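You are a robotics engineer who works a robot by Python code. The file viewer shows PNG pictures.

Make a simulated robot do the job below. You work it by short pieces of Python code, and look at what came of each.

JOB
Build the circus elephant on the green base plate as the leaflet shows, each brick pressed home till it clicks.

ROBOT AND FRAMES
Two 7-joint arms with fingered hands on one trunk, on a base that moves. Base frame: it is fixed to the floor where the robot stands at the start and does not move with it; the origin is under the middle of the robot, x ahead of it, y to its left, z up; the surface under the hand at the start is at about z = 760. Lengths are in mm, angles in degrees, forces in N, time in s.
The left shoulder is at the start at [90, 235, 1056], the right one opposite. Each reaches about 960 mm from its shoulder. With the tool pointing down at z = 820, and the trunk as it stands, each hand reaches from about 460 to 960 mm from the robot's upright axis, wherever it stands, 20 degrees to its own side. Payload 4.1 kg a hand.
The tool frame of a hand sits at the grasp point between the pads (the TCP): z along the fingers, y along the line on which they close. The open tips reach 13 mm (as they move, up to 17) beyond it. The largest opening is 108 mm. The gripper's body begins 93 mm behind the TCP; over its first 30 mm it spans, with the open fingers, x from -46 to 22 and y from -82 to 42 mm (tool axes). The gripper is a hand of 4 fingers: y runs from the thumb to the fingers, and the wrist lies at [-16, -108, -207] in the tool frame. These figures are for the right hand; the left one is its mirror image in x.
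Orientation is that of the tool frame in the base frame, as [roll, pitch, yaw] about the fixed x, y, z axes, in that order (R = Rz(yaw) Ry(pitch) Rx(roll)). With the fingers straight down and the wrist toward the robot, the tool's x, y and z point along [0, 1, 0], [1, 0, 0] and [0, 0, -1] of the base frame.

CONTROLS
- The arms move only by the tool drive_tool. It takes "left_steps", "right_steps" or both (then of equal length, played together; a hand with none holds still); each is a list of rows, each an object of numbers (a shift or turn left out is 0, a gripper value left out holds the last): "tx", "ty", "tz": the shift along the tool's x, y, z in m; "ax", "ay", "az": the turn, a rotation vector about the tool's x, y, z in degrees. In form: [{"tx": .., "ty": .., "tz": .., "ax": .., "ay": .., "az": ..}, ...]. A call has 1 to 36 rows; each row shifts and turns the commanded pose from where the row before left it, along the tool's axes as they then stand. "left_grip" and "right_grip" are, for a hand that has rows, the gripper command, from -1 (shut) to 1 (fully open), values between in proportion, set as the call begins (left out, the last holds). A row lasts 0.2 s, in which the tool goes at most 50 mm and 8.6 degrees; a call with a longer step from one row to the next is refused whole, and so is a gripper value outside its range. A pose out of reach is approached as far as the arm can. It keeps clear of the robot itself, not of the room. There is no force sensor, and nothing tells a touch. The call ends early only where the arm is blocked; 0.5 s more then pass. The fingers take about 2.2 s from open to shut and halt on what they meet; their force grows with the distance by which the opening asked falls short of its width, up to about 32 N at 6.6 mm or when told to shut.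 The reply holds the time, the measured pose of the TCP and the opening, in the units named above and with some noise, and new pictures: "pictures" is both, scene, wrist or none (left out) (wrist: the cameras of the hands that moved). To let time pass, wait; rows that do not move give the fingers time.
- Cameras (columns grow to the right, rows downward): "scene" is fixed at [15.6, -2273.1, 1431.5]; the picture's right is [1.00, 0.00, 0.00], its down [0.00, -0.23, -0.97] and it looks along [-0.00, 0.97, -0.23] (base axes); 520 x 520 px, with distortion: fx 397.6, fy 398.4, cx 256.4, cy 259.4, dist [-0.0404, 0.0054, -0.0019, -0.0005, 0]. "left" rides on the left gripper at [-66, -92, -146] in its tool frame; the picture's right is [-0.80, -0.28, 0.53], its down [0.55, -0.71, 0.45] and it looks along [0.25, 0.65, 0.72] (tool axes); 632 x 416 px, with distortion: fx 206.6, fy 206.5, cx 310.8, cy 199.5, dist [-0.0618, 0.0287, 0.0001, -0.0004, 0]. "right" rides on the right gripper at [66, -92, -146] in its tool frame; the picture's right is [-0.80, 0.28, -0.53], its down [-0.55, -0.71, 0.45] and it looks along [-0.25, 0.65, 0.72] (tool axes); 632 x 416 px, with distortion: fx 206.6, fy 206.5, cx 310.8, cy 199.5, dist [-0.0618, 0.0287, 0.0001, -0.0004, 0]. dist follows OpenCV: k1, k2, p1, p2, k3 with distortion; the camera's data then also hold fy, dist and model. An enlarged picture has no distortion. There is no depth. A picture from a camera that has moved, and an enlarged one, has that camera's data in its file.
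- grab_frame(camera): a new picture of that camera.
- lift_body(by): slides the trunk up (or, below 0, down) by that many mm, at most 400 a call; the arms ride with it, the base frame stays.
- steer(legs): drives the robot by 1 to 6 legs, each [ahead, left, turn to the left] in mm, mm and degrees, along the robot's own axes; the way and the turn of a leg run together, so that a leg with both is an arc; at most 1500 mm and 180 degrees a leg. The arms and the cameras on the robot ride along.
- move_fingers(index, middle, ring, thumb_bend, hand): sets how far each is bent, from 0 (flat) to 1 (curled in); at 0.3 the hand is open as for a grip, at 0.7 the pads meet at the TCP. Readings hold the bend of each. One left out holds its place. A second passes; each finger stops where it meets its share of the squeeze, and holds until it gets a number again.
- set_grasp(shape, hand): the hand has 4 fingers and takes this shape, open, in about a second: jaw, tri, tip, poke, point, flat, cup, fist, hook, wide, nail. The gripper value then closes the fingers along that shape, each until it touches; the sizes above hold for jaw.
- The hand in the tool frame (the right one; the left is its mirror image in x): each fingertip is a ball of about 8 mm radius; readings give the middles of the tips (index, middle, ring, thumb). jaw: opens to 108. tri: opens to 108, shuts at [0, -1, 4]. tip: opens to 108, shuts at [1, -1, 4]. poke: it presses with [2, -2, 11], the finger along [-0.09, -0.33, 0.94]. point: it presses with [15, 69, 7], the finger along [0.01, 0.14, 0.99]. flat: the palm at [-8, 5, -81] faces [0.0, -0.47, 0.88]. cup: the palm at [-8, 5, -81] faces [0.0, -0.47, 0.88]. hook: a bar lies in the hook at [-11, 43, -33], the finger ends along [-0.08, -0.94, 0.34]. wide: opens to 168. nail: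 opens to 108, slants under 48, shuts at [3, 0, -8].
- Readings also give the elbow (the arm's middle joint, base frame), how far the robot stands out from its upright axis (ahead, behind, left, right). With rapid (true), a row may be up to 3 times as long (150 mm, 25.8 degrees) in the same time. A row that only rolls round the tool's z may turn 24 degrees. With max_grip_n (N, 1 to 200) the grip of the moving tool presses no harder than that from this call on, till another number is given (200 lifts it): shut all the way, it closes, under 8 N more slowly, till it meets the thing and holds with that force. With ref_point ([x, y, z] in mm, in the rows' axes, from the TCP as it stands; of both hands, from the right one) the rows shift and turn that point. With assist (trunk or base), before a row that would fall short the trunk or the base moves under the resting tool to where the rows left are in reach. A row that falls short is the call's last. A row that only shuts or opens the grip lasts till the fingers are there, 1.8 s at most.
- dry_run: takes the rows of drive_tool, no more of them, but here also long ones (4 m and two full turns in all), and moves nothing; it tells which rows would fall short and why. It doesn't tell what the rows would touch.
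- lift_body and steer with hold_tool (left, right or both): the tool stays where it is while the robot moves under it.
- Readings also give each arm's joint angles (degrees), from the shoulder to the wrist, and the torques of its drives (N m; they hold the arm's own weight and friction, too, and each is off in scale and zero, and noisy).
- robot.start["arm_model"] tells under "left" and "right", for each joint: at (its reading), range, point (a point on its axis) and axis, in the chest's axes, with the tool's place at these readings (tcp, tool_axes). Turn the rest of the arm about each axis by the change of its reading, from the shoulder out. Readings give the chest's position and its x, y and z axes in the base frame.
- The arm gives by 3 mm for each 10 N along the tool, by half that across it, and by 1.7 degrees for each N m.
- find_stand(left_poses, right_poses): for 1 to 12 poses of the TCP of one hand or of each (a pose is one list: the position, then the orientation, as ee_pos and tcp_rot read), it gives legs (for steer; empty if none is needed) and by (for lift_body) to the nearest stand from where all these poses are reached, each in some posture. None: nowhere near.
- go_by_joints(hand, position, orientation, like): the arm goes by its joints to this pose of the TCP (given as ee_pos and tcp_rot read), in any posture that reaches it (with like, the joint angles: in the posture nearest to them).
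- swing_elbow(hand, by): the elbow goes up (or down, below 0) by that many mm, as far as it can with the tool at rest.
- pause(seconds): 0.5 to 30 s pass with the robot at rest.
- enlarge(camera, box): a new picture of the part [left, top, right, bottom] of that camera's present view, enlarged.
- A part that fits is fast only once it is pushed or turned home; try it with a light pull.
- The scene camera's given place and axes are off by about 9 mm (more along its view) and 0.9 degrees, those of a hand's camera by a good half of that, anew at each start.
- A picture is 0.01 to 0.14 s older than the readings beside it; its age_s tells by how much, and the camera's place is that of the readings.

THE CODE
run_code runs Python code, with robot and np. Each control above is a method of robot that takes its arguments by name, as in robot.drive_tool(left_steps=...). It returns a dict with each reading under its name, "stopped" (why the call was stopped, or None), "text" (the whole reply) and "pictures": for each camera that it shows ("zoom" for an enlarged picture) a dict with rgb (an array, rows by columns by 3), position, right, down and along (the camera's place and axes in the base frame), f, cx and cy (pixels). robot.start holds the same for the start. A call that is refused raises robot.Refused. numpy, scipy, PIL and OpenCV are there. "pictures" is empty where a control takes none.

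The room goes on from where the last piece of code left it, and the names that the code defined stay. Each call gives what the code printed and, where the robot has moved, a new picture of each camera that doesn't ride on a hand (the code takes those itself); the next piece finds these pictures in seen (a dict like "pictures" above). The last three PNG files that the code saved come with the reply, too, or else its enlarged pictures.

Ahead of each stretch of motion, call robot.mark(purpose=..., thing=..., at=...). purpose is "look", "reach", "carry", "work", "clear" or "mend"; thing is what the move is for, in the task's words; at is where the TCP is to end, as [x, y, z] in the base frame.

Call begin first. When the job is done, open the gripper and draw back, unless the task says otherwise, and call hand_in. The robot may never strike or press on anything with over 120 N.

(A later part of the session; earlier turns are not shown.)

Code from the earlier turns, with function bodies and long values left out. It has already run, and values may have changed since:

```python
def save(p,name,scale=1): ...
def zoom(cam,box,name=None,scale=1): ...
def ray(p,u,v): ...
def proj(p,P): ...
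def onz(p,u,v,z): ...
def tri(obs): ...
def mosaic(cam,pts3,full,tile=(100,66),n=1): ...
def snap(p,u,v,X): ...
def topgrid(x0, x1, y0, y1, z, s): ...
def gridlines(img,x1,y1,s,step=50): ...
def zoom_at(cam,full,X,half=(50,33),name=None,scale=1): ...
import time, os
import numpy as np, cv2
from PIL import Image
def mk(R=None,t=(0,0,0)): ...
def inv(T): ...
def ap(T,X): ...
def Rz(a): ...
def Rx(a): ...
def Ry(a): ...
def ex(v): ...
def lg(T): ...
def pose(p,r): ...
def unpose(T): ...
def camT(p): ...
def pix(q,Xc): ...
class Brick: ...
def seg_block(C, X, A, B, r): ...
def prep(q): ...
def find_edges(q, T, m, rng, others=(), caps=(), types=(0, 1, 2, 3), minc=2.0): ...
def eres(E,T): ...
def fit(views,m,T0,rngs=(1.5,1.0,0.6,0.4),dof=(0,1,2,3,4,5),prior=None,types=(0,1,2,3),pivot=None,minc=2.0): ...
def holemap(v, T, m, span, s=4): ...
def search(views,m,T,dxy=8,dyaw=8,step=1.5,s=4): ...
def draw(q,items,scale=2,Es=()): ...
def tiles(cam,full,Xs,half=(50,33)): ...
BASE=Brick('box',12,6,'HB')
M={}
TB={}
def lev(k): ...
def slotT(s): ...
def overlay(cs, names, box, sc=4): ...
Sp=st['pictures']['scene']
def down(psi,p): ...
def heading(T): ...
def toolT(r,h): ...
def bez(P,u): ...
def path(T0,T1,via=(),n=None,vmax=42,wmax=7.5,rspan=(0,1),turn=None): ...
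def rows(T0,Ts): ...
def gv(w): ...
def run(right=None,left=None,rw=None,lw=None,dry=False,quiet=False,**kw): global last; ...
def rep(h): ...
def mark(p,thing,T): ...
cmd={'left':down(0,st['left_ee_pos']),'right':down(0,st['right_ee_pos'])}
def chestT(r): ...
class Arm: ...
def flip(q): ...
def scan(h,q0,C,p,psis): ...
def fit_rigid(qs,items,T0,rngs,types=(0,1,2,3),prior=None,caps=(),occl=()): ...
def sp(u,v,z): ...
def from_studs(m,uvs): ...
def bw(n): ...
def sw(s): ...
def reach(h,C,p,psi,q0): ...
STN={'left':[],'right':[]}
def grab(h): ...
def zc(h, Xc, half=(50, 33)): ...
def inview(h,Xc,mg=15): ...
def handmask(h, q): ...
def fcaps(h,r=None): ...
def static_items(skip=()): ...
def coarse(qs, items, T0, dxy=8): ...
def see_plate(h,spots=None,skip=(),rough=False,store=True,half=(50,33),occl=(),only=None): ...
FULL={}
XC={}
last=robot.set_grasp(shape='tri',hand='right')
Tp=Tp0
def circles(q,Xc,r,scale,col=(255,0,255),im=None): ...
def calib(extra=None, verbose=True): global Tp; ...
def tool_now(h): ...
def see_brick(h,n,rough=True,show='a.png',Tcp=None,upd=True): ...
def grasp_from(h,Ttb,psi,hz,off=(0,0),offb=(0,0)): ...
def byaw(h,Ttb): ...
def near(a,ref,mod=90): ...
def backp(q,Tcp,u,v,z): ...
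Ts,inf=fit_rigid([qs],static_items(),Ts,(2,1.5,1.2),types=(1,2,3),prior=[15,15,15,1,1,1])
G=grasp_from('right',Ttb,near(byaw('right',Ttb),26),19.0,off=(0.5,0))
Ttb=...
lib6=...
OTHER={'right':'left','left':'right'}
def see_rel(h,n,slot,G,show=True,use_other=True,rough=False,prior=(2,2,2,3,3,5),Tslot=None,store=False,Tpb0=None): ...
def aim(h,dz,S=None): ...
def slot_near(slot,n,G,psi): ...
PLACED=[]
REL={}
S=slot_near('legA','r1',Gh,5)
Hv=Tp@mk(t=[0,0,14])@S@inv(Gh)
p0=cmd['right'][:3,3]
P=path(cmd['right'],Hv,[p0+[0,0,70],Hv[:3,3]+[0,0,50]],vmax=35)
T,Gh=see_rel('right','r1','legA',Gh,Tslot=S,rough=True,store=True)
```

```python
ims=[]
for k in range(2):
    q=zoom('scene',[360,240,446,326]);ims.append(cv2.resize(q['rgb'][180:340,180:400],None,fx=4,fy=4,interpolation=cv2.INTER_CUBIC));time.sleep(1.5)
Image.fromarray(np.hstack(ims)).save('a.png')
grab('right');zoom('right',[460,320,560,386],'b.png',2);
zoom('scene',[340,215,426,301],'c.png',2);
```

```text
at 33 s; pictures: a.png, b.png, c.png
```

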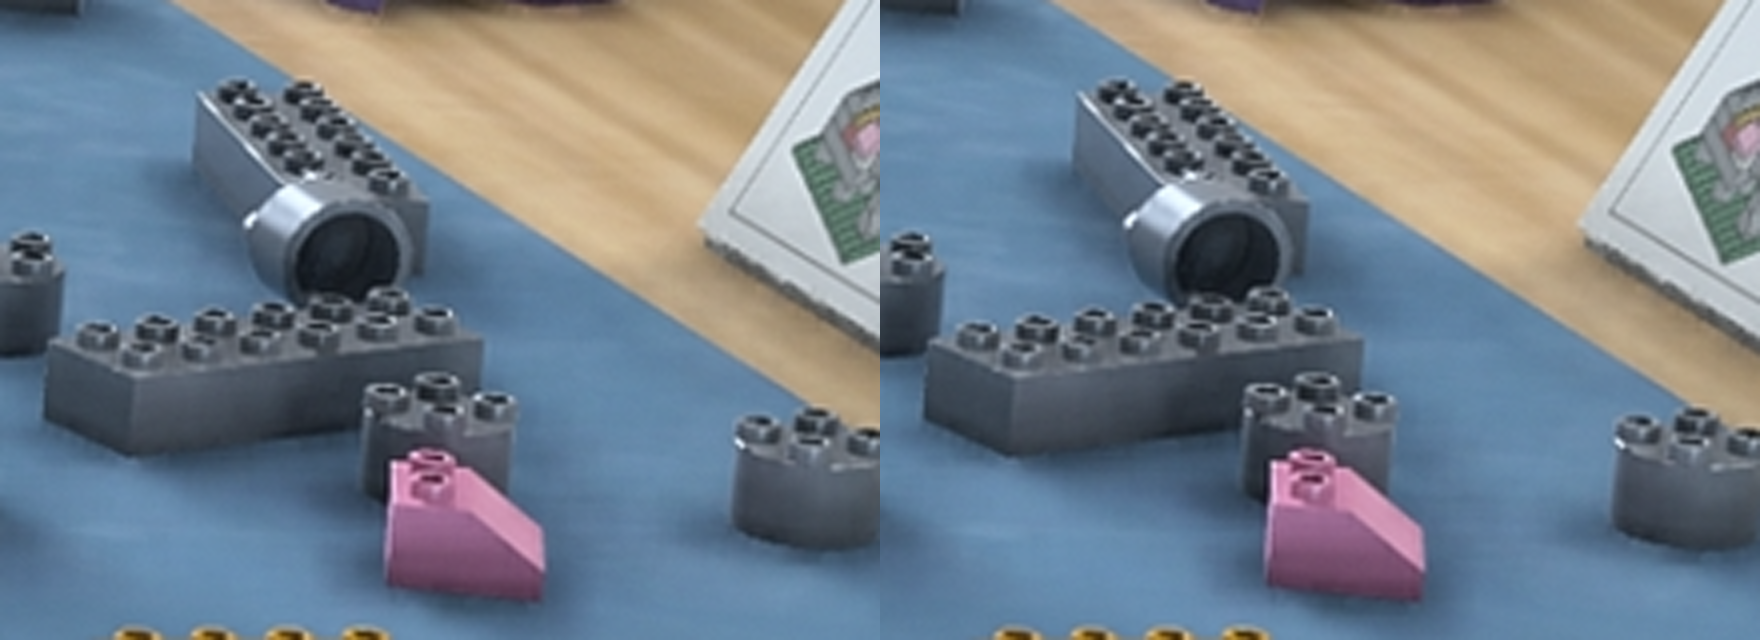

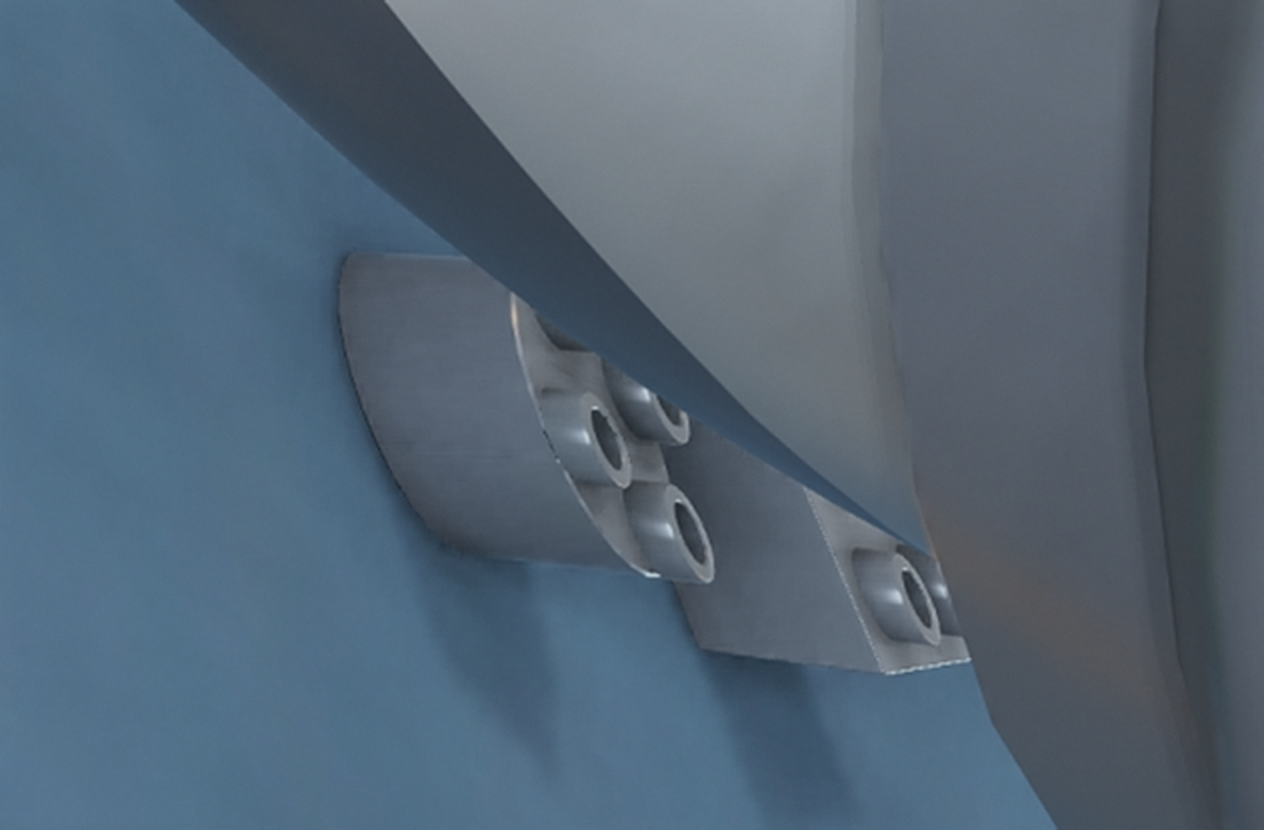

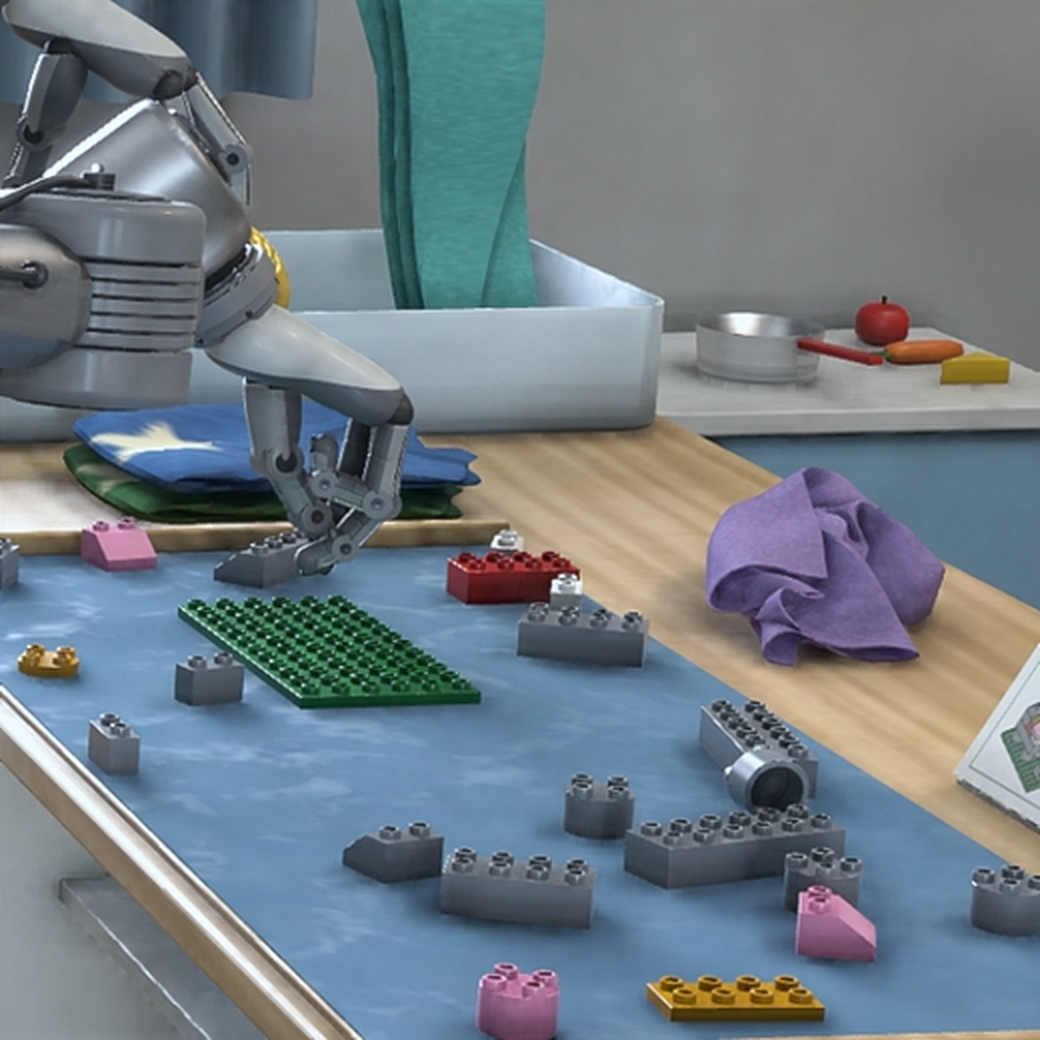

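```python
del TB['r1']
def hover_for(h,n,psi,up=43): return down(psi,(Tp@TB[n])[:3,3]+[0,0,up])
def arc(h,T1,up0=50,up1=40,**kw):
    p0=cmd[h][:3,3];return path(cmd[h],T1,[p0+[0,0,up0],T1[:3,3]+[0,0,up1]],**kw)
Hv=hover_for('right','r2',15,46);P=arc('right',Hv,40,40);print(len(P),run(P,dry=True)[:60])
mark('reach','grey round brick (leg)',Hv)
run(P,rw=50,max_grip_n=12);print(last['right_fingertips'])
Ttb=see_brick('right','r2');print('brick in tool',unpose(Ttb));save(FULL['right'],'b.png',2)
```

```text
12 every row is in reach
right fingertips at the last pose, as 
t=38.4 right at [ 760.5 -121.1  812. ] psi 15.0 off(base) [ 0.75  0.97 -0.33] rot(tool) [-0.2  0.2  0. ] w 49.1
[[9.1, 32.9, 3.1], [-9.8, 31.6, 3.9], [-26.9, -7.9, -59.9], [-3.5, -33.8, 2.5]]
r2 n 138 rms 0.45 frac 0.80 vs predicted [ 1.31 -0.66 -0.17 -0.03 -0.01 -2.22] sd [0.33 0.05 0.51 0.18 0.19 0.4 ]
brick in tool [ -1.9    0.6   44.95 179.64  -0.02 122.05]
at 38 s; pictures: scene, a.png, b.png
```

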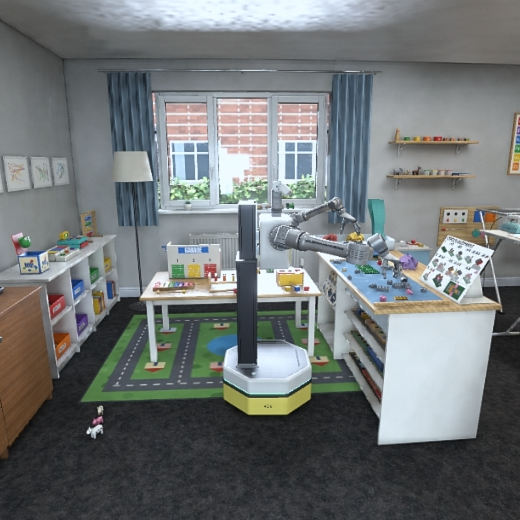

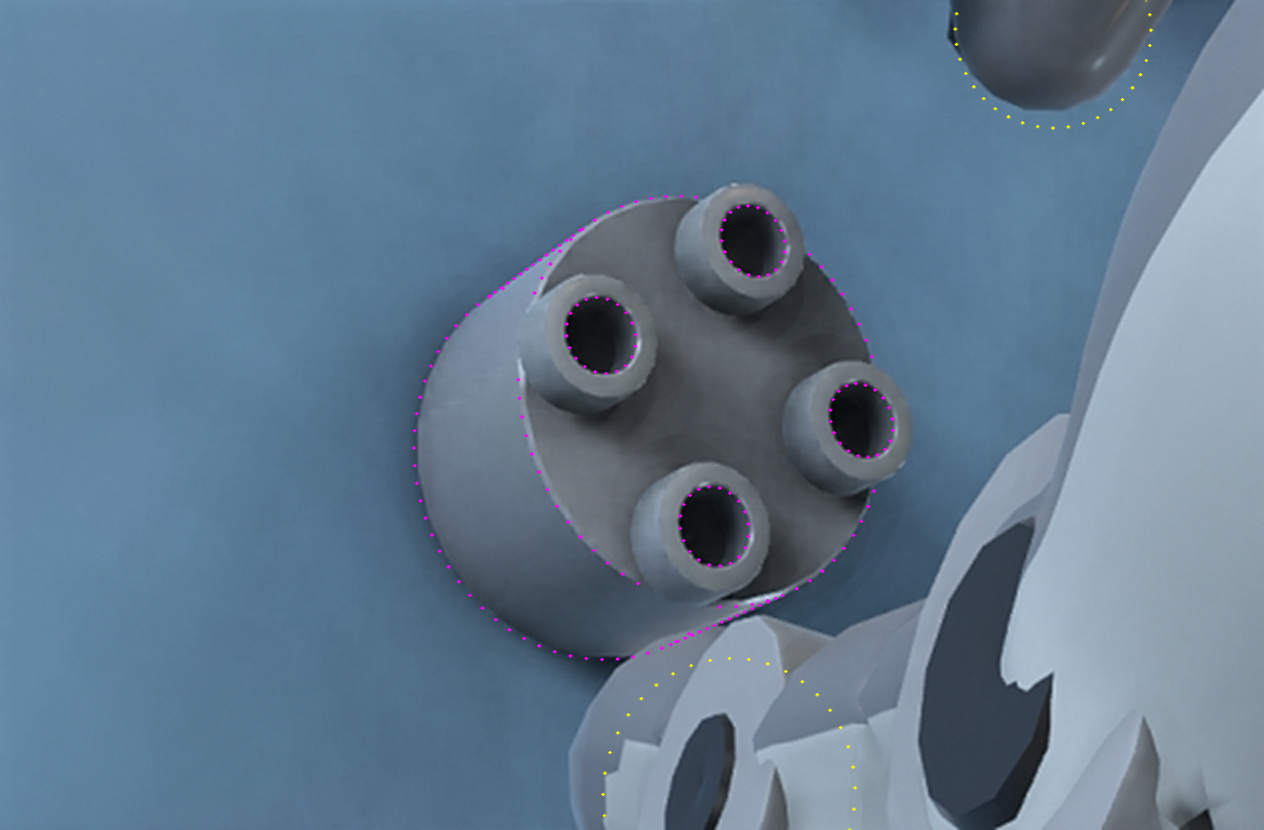

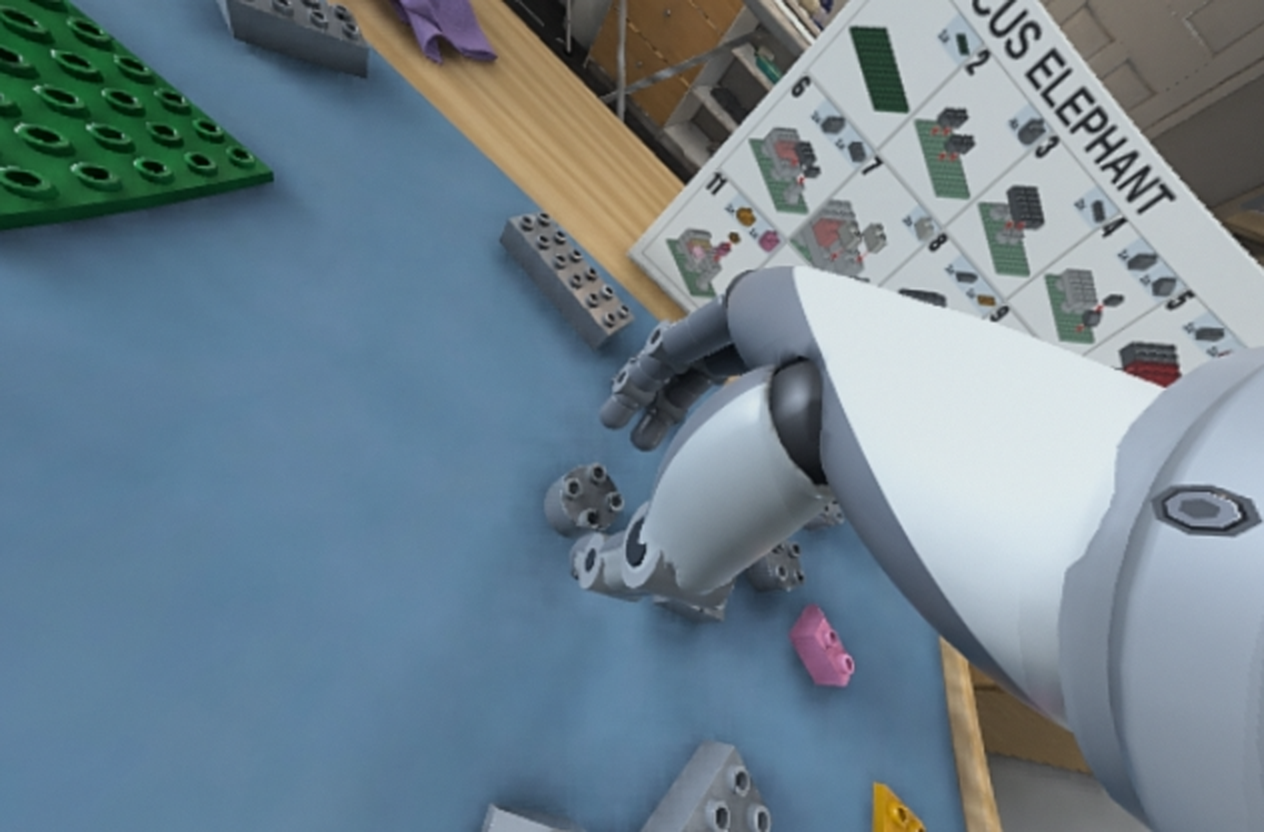

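```python
G=grasp_from('right',Ttb,15,18.5,off=(0.5,1.2));TB['r2']=inv(Tp)@tool_now('right')@Ttb
mark('reach','grey round brick (leg)',G)
run(path(cmd['right'],G,n=4))
Ttb=see_brick('right','r2');print('brick in tool',unpose(Ttb))
if np.hypot(*(Ttb[:2,3]-[-.5,-1.2]))<2.5 and abs(Ttb[2,3]-18.5)<2:
    run([cmd['right']],rw=26);print(last['right_fingertips'],last['right_bend'])
    Ttb=see_brick('right','r2',show='b.png');print('brick in tool',unpose(Ttb))
    time.sleep(2);Ttb=see_brick('right','r2',show='c.png');print('brick in tool',unpose(Ttb))
```

```text
t=39.6 right at [ 762.1 -123.   786.2] psi 15.0 off(base) [ 0.25 -0.04  0.32] rot(tool) [-0.1  0.2  0. ] w 49.1
r2 n 154 rms 0.51 frac 0.86 vs predicted [-0.17 -0.22 -0.03 -0.03 -0.02  0.08] sd [0.26 0.04 0.37 0.16 0.18 0.39]
brick in tool [  0.52  -1.2   19.75 179.69   0.08 121.98]
t=40.9 right at [ 761.9 -123.3  786.4] psi 15.0 off(base) [ 0.05 -0.34  0.52] rot(tool) [-0.2  0.2  0. ] w 26.6
[[9.0, 20.9, 4.5], [-9.5, 20.2, 3.6], [-26.8, -8.0, -61.0], [-0.9, -19.1, 1.4]] [0.6, 0.61, 0.96, 0.6]
r2 n 84 rms 0.59 frac 0.76 vs predicted [ 3.81  2.39 -0.13 -0.04  0.02 -1.42] sd [0.44 0.08 0.61 0.19 0.19 0.47]
brick in tool [  0.82   3.81  20.09 179.63  -0.02 123.48]
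r2 n 85 rms 0.60 frac 0.77 vs predicted [ 3.81  2.39 -0.14 -0.04  0.02 -1.41] sd [0.44 0.08 0.61 0.19 0.19 0.47]
brick in tool [  0.82   3.81  20.09 179.63  -0.02 123.47]
at 41 s; pictures: scene, a.png, b.png, c.png
```

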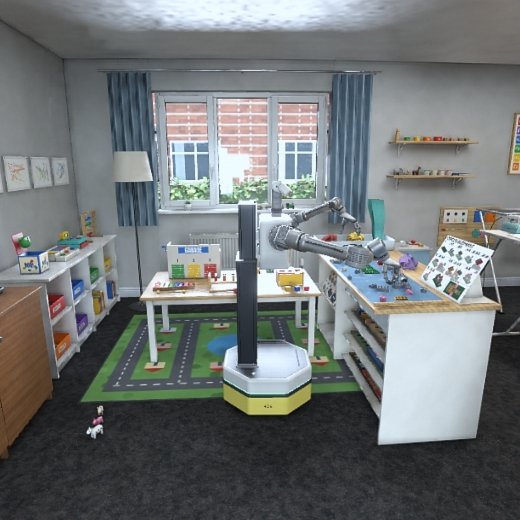

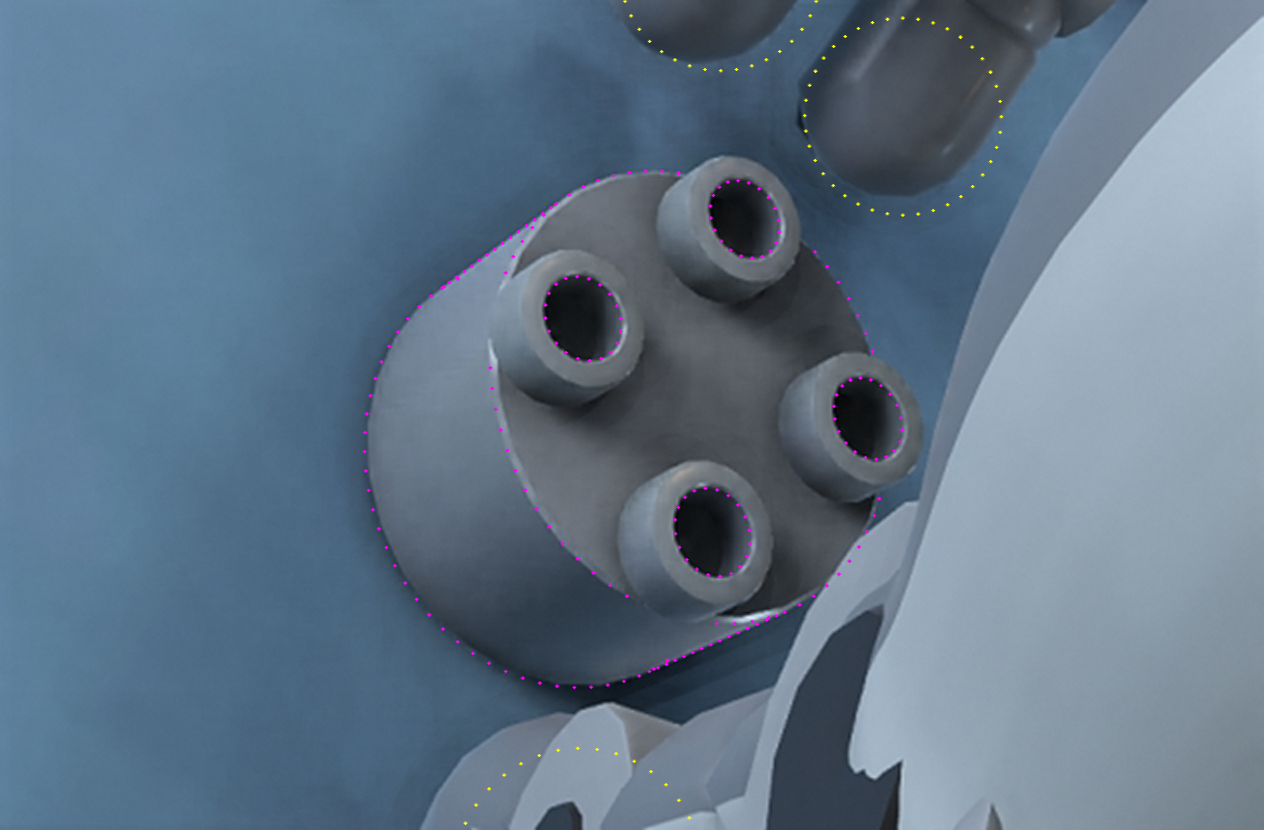

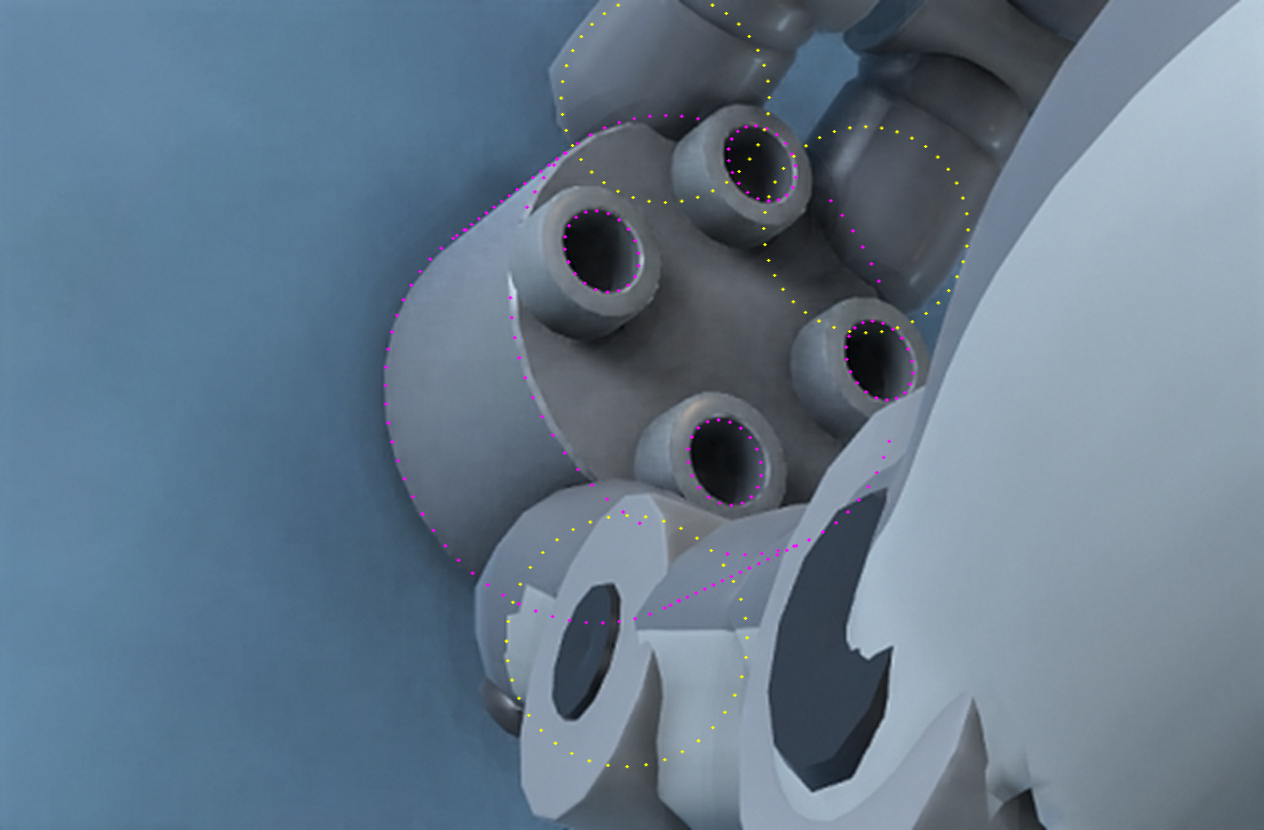

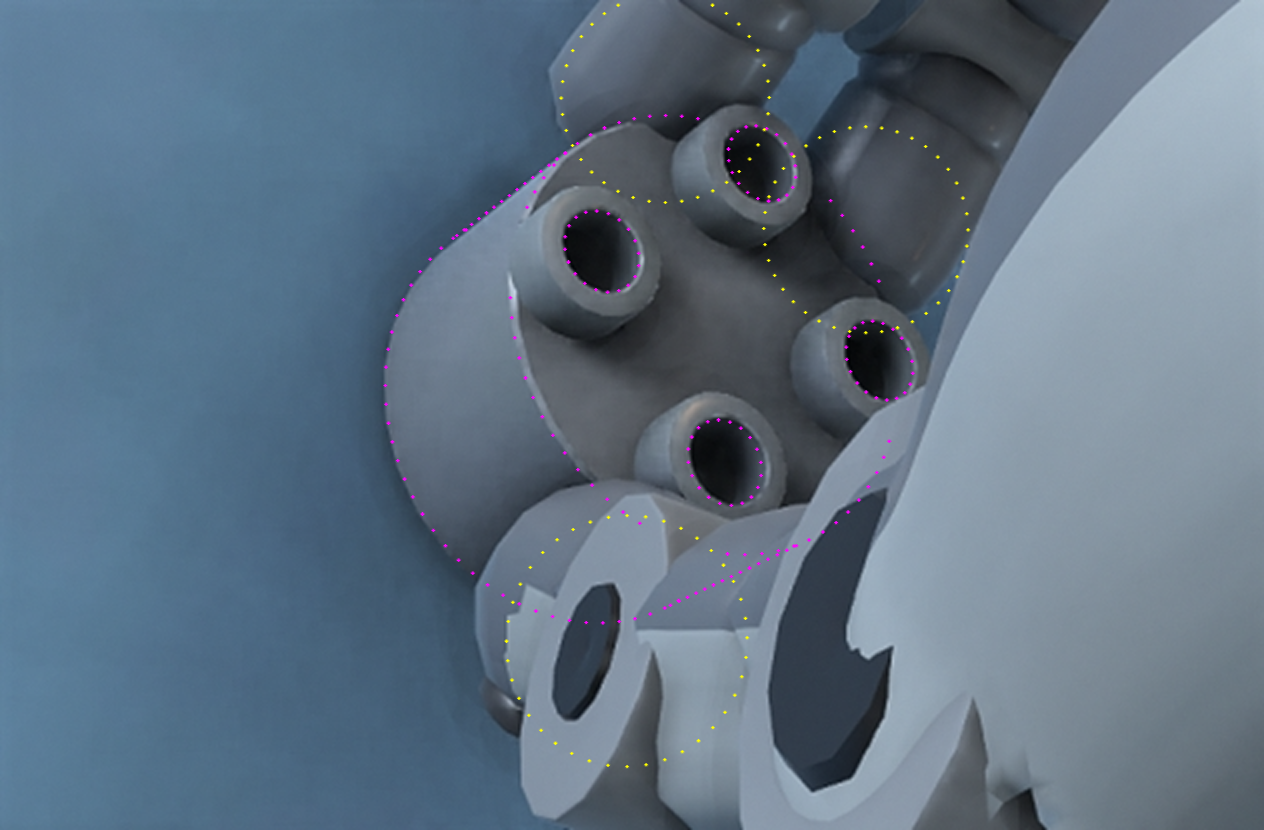

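```python
m=M['r2'];T0=inv(XC['right'])@Ttb;v=[dict(q=handmask('right',zc('right',ap(T0,[0,0,14]))),Tc=np.eye(4),caps=fcaps('right'))]
T,inf=fit(v,m,T0,(1,.6,.4,.3),prior=[5,5,5,10,10,10]);print(unpose(XC['right']@T),inf['n'],inf['rms'],inf['frac'],inf['sd'])
Image.fromarray(cv2.resize((255*(v[0]['q']['rgb']/255)**0.7).astype(np.uint8)[0:300,180:520],None,fx=4,fy=4,interpolation=cv2.INTER_CUBIC)).save('a.png')
Tt=tool_now('right');u,w=proj(Sp,Tt[:3,3]);q=zoom('scene',[u-45,w-45,u+41,w+41])
c=(pix(q,ap(Ts@inv(Tp)@Tt,[0,0,0]))).astype(int)
im=circles(q,ap(Ts@inv(Tp)@Tt,last['right_fingertips']),7.7,8);im2=cv2.resize(q['rgb'],None,fx=8,fy=8,interpolation=cv2.INTER_CUBIC)
Image.fromarray(np.hstack([i[(c[1]-60)*8:(c[1]+35)*8,(c[0]-50)*8:(c[0]+50)*8] for i in (im,im2)])).save('b.png')
```

```text
[  0.68   3.38  20.22 178.71  -0.89 123.33] 103 0.4151510257992387 0.944954128440367 [0.48 0.07 0.69 0.42 0.49 0.5 ]
at 41 s; pictures: a.png, b.png
```

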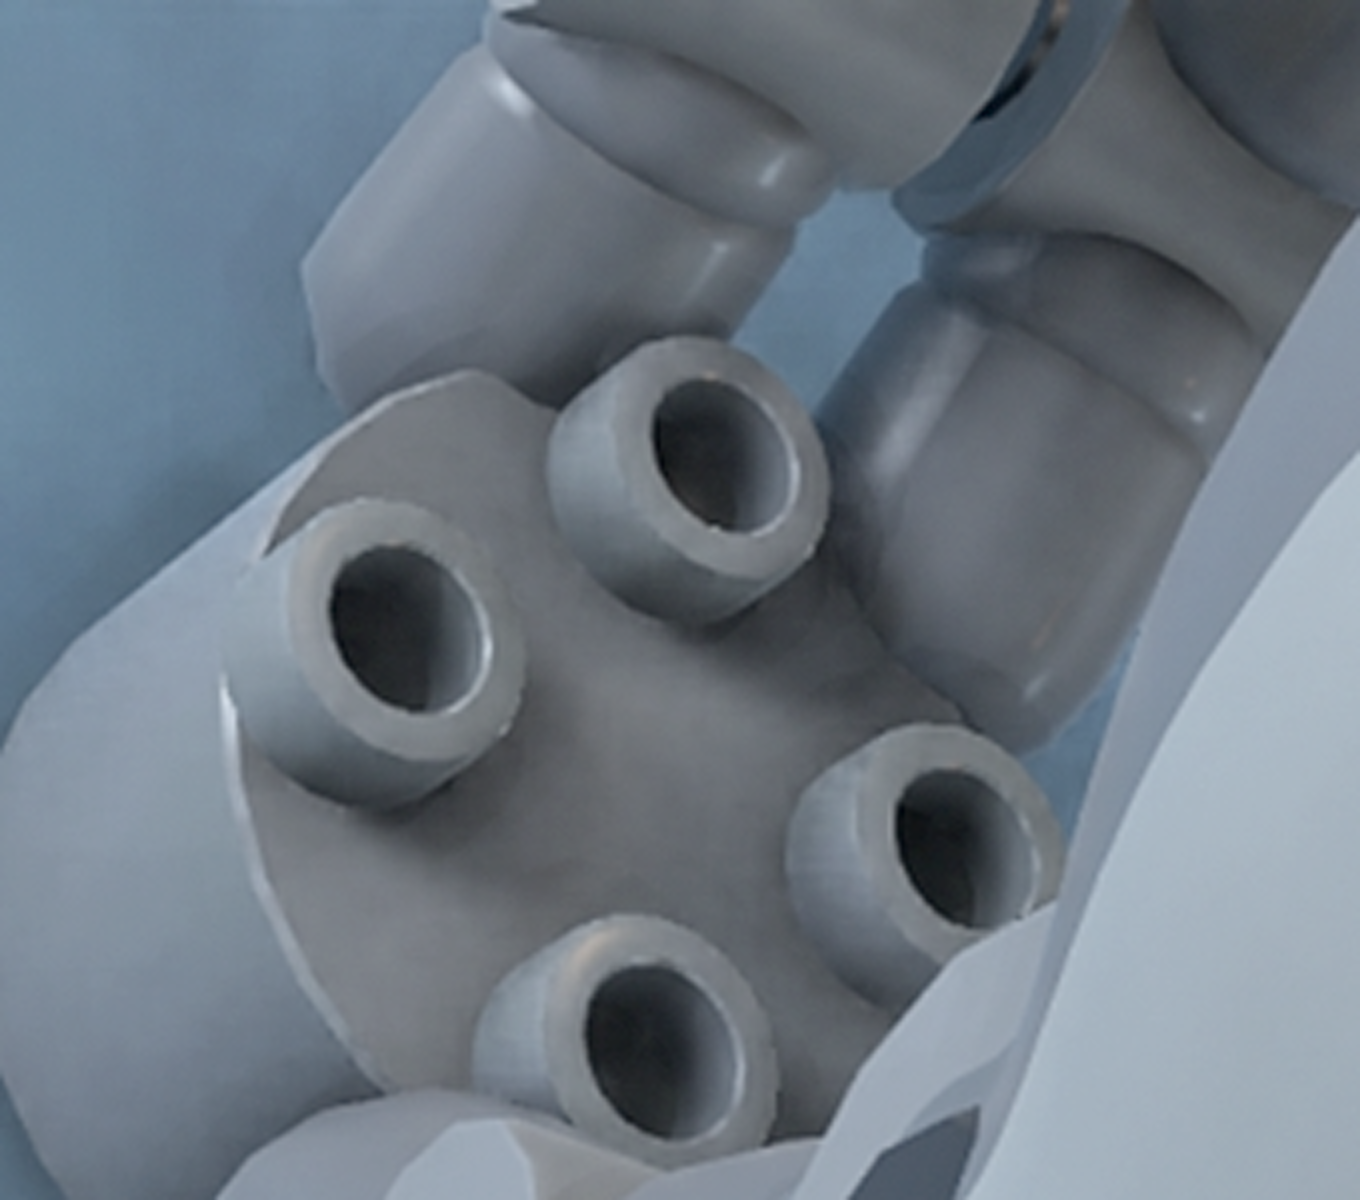

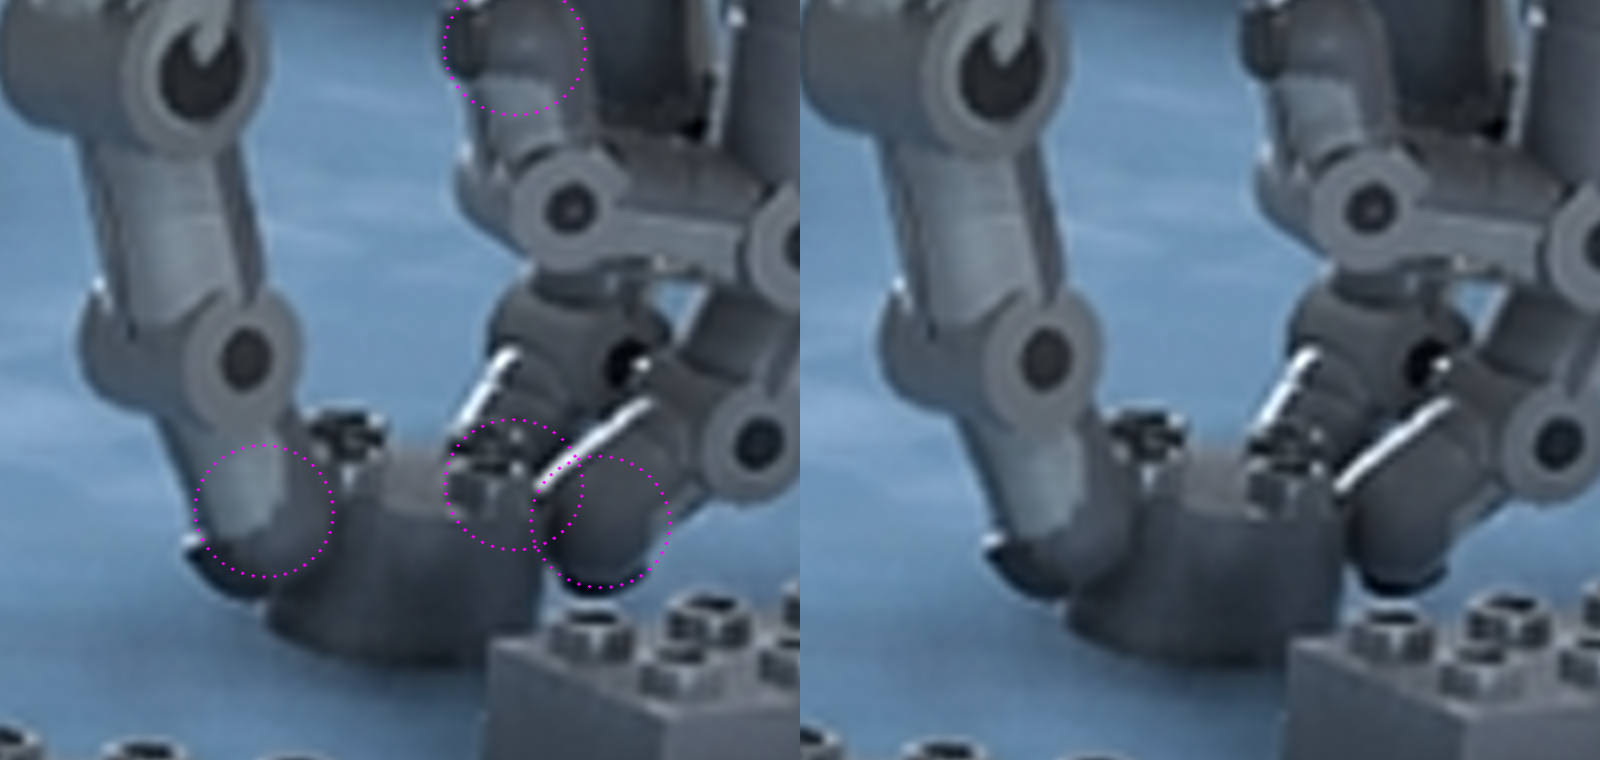

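```python
Gh=XC['right']@T
def see_held(h,n,G,rough=False,show='a.png',prior=(2,2,2,3,3,5)):
    grab(h);m=M[n];T0=inv(XC[h])@G
    spots=[[0,0,m.h*.6]] if m.nx<=2 else [[-m.a*.5,0,m.h*.6],[m.a*.5,0,m.h*.6]]
    vs=[dict(q=handmask(h,zc(h,ap(T0,s))),Tc=np.eye(4),caps=fcaps(h)) for s in spots]
    T1=search(vs,m,T0,5,9)[0] if rough else T0
    T,inf=fit(vs,m,T1,(1.5,1,.6,.4),prior=prior);Gn=XC[h]@T
    print(n,'in tool',unpose(Gn),'n',inf['n'],'frac %.2f'%inf['frac'],'slip',lg(inv(G)@Gn))
    if show: Image.fromarray(np.hstack([draw(v['q'],[(m,T,(255,0,255))],2 if len(vs)==1 else 1.4) for v in vs])).save(show)
    return Gn,inf
S=slot_near('legB','r2',Gh,35);Hv=Tp@mk(t=[0,0,14])@S@inv(Gh);print(unpose(Hv),heading(Hv))
mark('carry','grey round brick (leg)',Hv)
run(path(cmd['right'],mk(t=[-3,8,30])@cmd['right'],[cmd['right'][:3,3]+[0,0,20]],n=4));print(last['right_fingertips'])
Gh,inf=see_held('right','r2',Gh)
```

```text
[691.12 247.81 806.32 178.55  -0.6  128.64] 38.62760769365674
t=42.2 right at [ 759.4 -114.4  816.1] psi 15.0 off(base) [0.55 0.56 0.22] rot(tool) [-0.2  0.2  0. ] w 22.4
[[9.4, 19.9, 4.7], [-9.3, 17.8, 3.9], [-26.3, -6.9, -64.3], [-1.8, -19.1, 3.3]]
r2 in tool [  1.96   2.07  20.18 179.69  -3.83 123.95] n 100 frac 0.86 slip [-1.8   0.34  0.02  1.01  2.95 -0.58]
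at 42 s; pictures: scene, a.png
```

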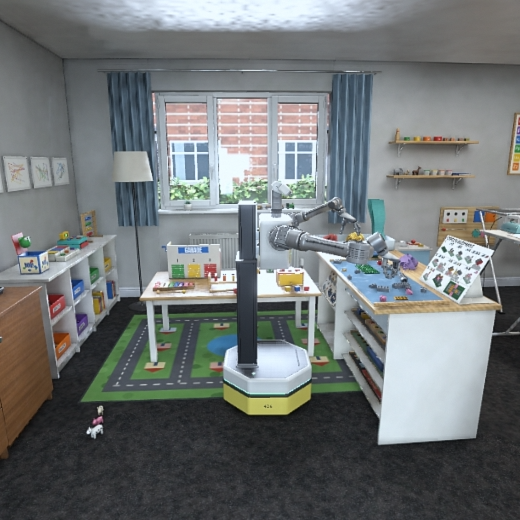

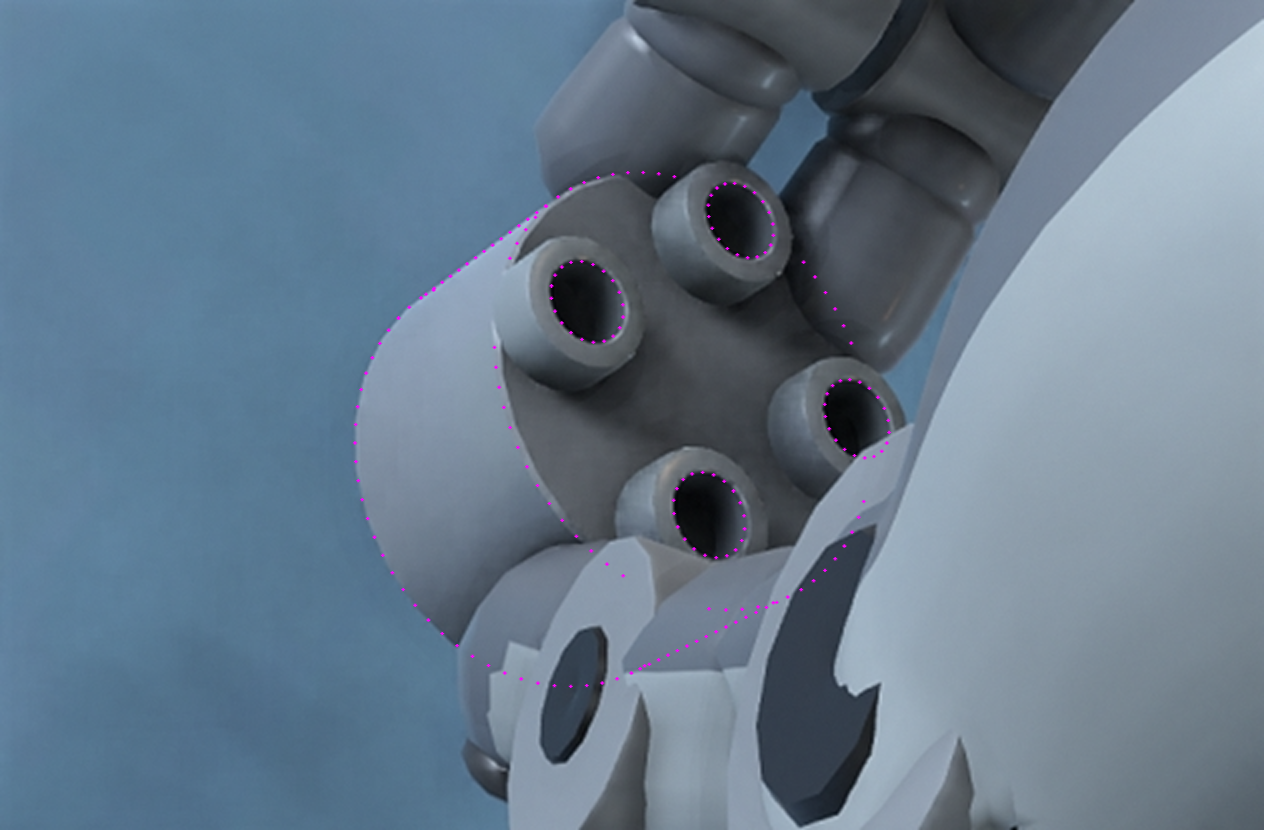

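```python
S=slot_near('legB','r2',Gh,35);Hv=Tp@mk(t=[0,0,12])@S@inv(Gh);print(unpose(Hv),heading(Hv))
P=path(cmd['right'],Hv,[cmd['right'][:3,3]+[-10,60,30],Hv[:3,3]+[0,0,50]],vmax=42);print(len(P),run(P,dry=True)[:60])
run(P);print(last['right_fingertips'])
T,Gh=see_rel('right','r2','legB',Gh,Tslot=S,rough=True,store=True)
```

```text
[691.91 247.88 804.28 176.65   1.87 129.2 ] 39.30694317668256
12 every row is in reach
right fingertips at the last pose, as 
t=45.1 right at [693.1 248.  805.2] psi 39.4 off(base) [1.19 0.12 0.92] rot(tool) [-0.05 -0.02 -0.1 ] w 22.4
[[8.9, 18.2, 4.5], [-9.3, 17.8, 3.9], [-26.7, -7.9, -60.5], [-1.8, -19.1, 3.3]]
plate n 1304 frac 0.99 shift [ 0.45 -0.47  0.72  0.02  0.02  0.09]  | other: plate n 678 frac 0.76
 own view: err [ 0.54  0.15 11.62  0.3  -0.76  0.6 ] n 93 frac 0.91 sd [0.47 0.09 0.6  0.41 0.45 0.57]
 both    : err [ 0.62 -0.4  12.41  0.51 -0.69  0.44] n 185 frac 0.83 sd [0.13 0.07 0.18 0.38 0.42 0.43]
 slip in hand [-0.74 -0.37  0.97 -0.76 -0.47  0.51]
at 45 s; pictures: scene, a.png
```

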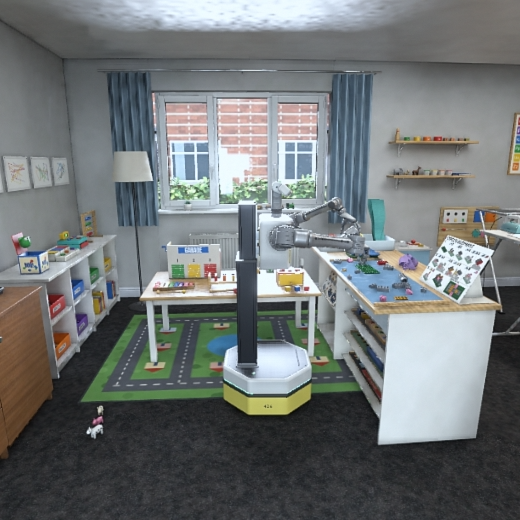

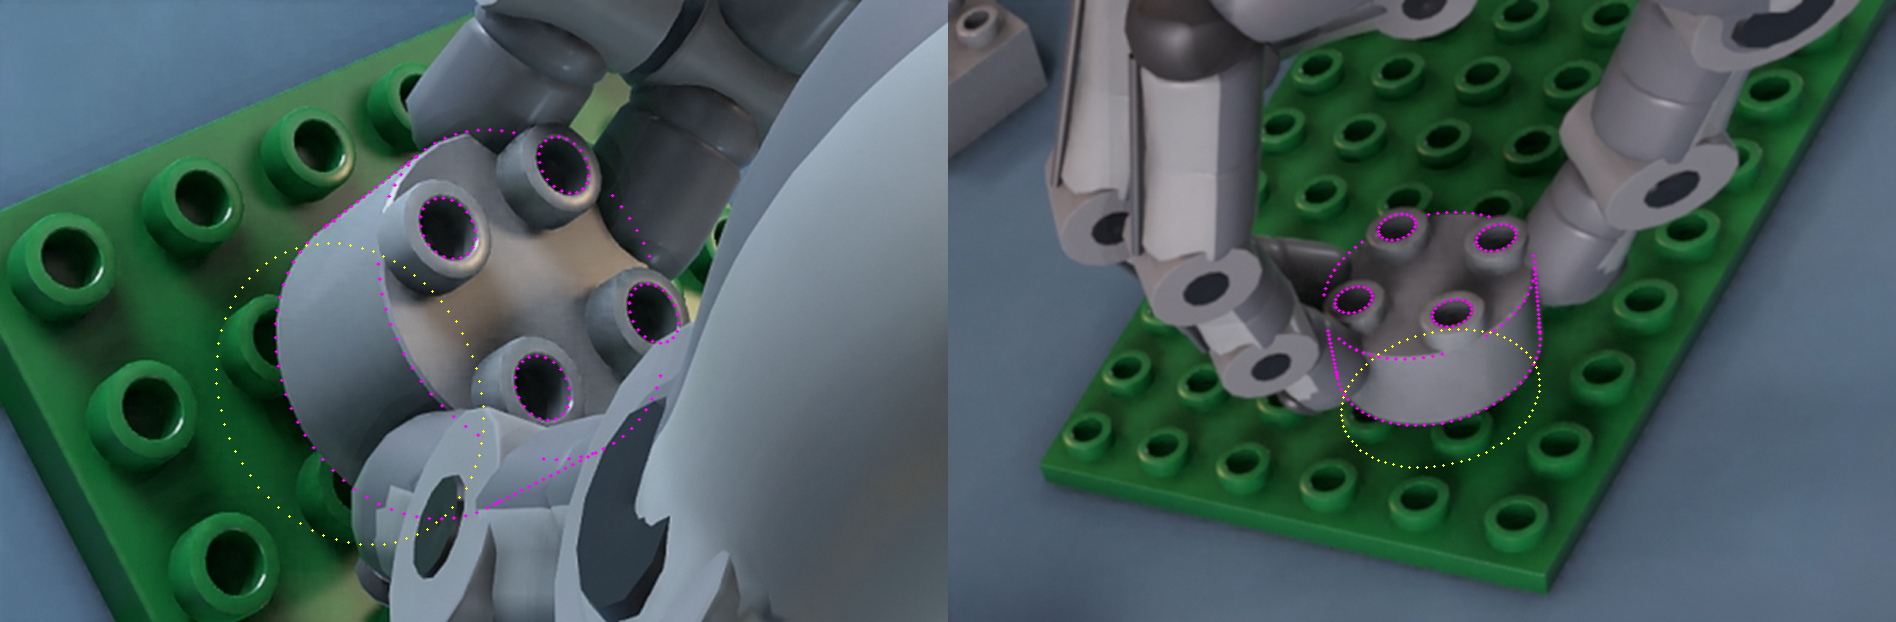

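```python
A=aim('right',2.0);mark('carry','grey round brick (leg)',A)
run(path(cmd['right'],A,n=4));print(last['right_fingertips'],last['right_joint torques'])
T,Gh=see_rel('right','r2','legB',Gh,Tslot=S)
```

```text
t=46.4 right at [692.1 248.3 794.3] psi 38.7 off(base) [-0.32 -0.01  0.45] rot(tool) [-0.19  0.    0.15] w 25.2
[[9.7, 20.7, 4.8], [-8.6, 20.8, 3.2], [-26.7, -7.9, -60.5], [-0.8, -21.2, 2.6]] [25.28, 4.16, 11.2, 2.53, -1.3, 0.13, 0.11]
plate n 1174 frac 1.00 shift [-0.37 -0.86 -0.22 -0.02 -0.04  0.09]  | other: plate n 605 frac 0.64
 own view: err [0.01 0.86 2.73 0.91 0.46 0.09] n 117 frac 0.96 sd [0.44 0.07 0.56 0.37 0.42 0.46]
 both    : err [0.09 0.45 3.2  0.85 0.33 0.04] n 216 frac 0.85 sd [0.12 0.06 0.16 0.34 0.42 0.39]
 slip in hand [ 0.24  0.09  0.49  0.23 -0.76  0.19]
at 46 s; pictures: scene, a.png
```

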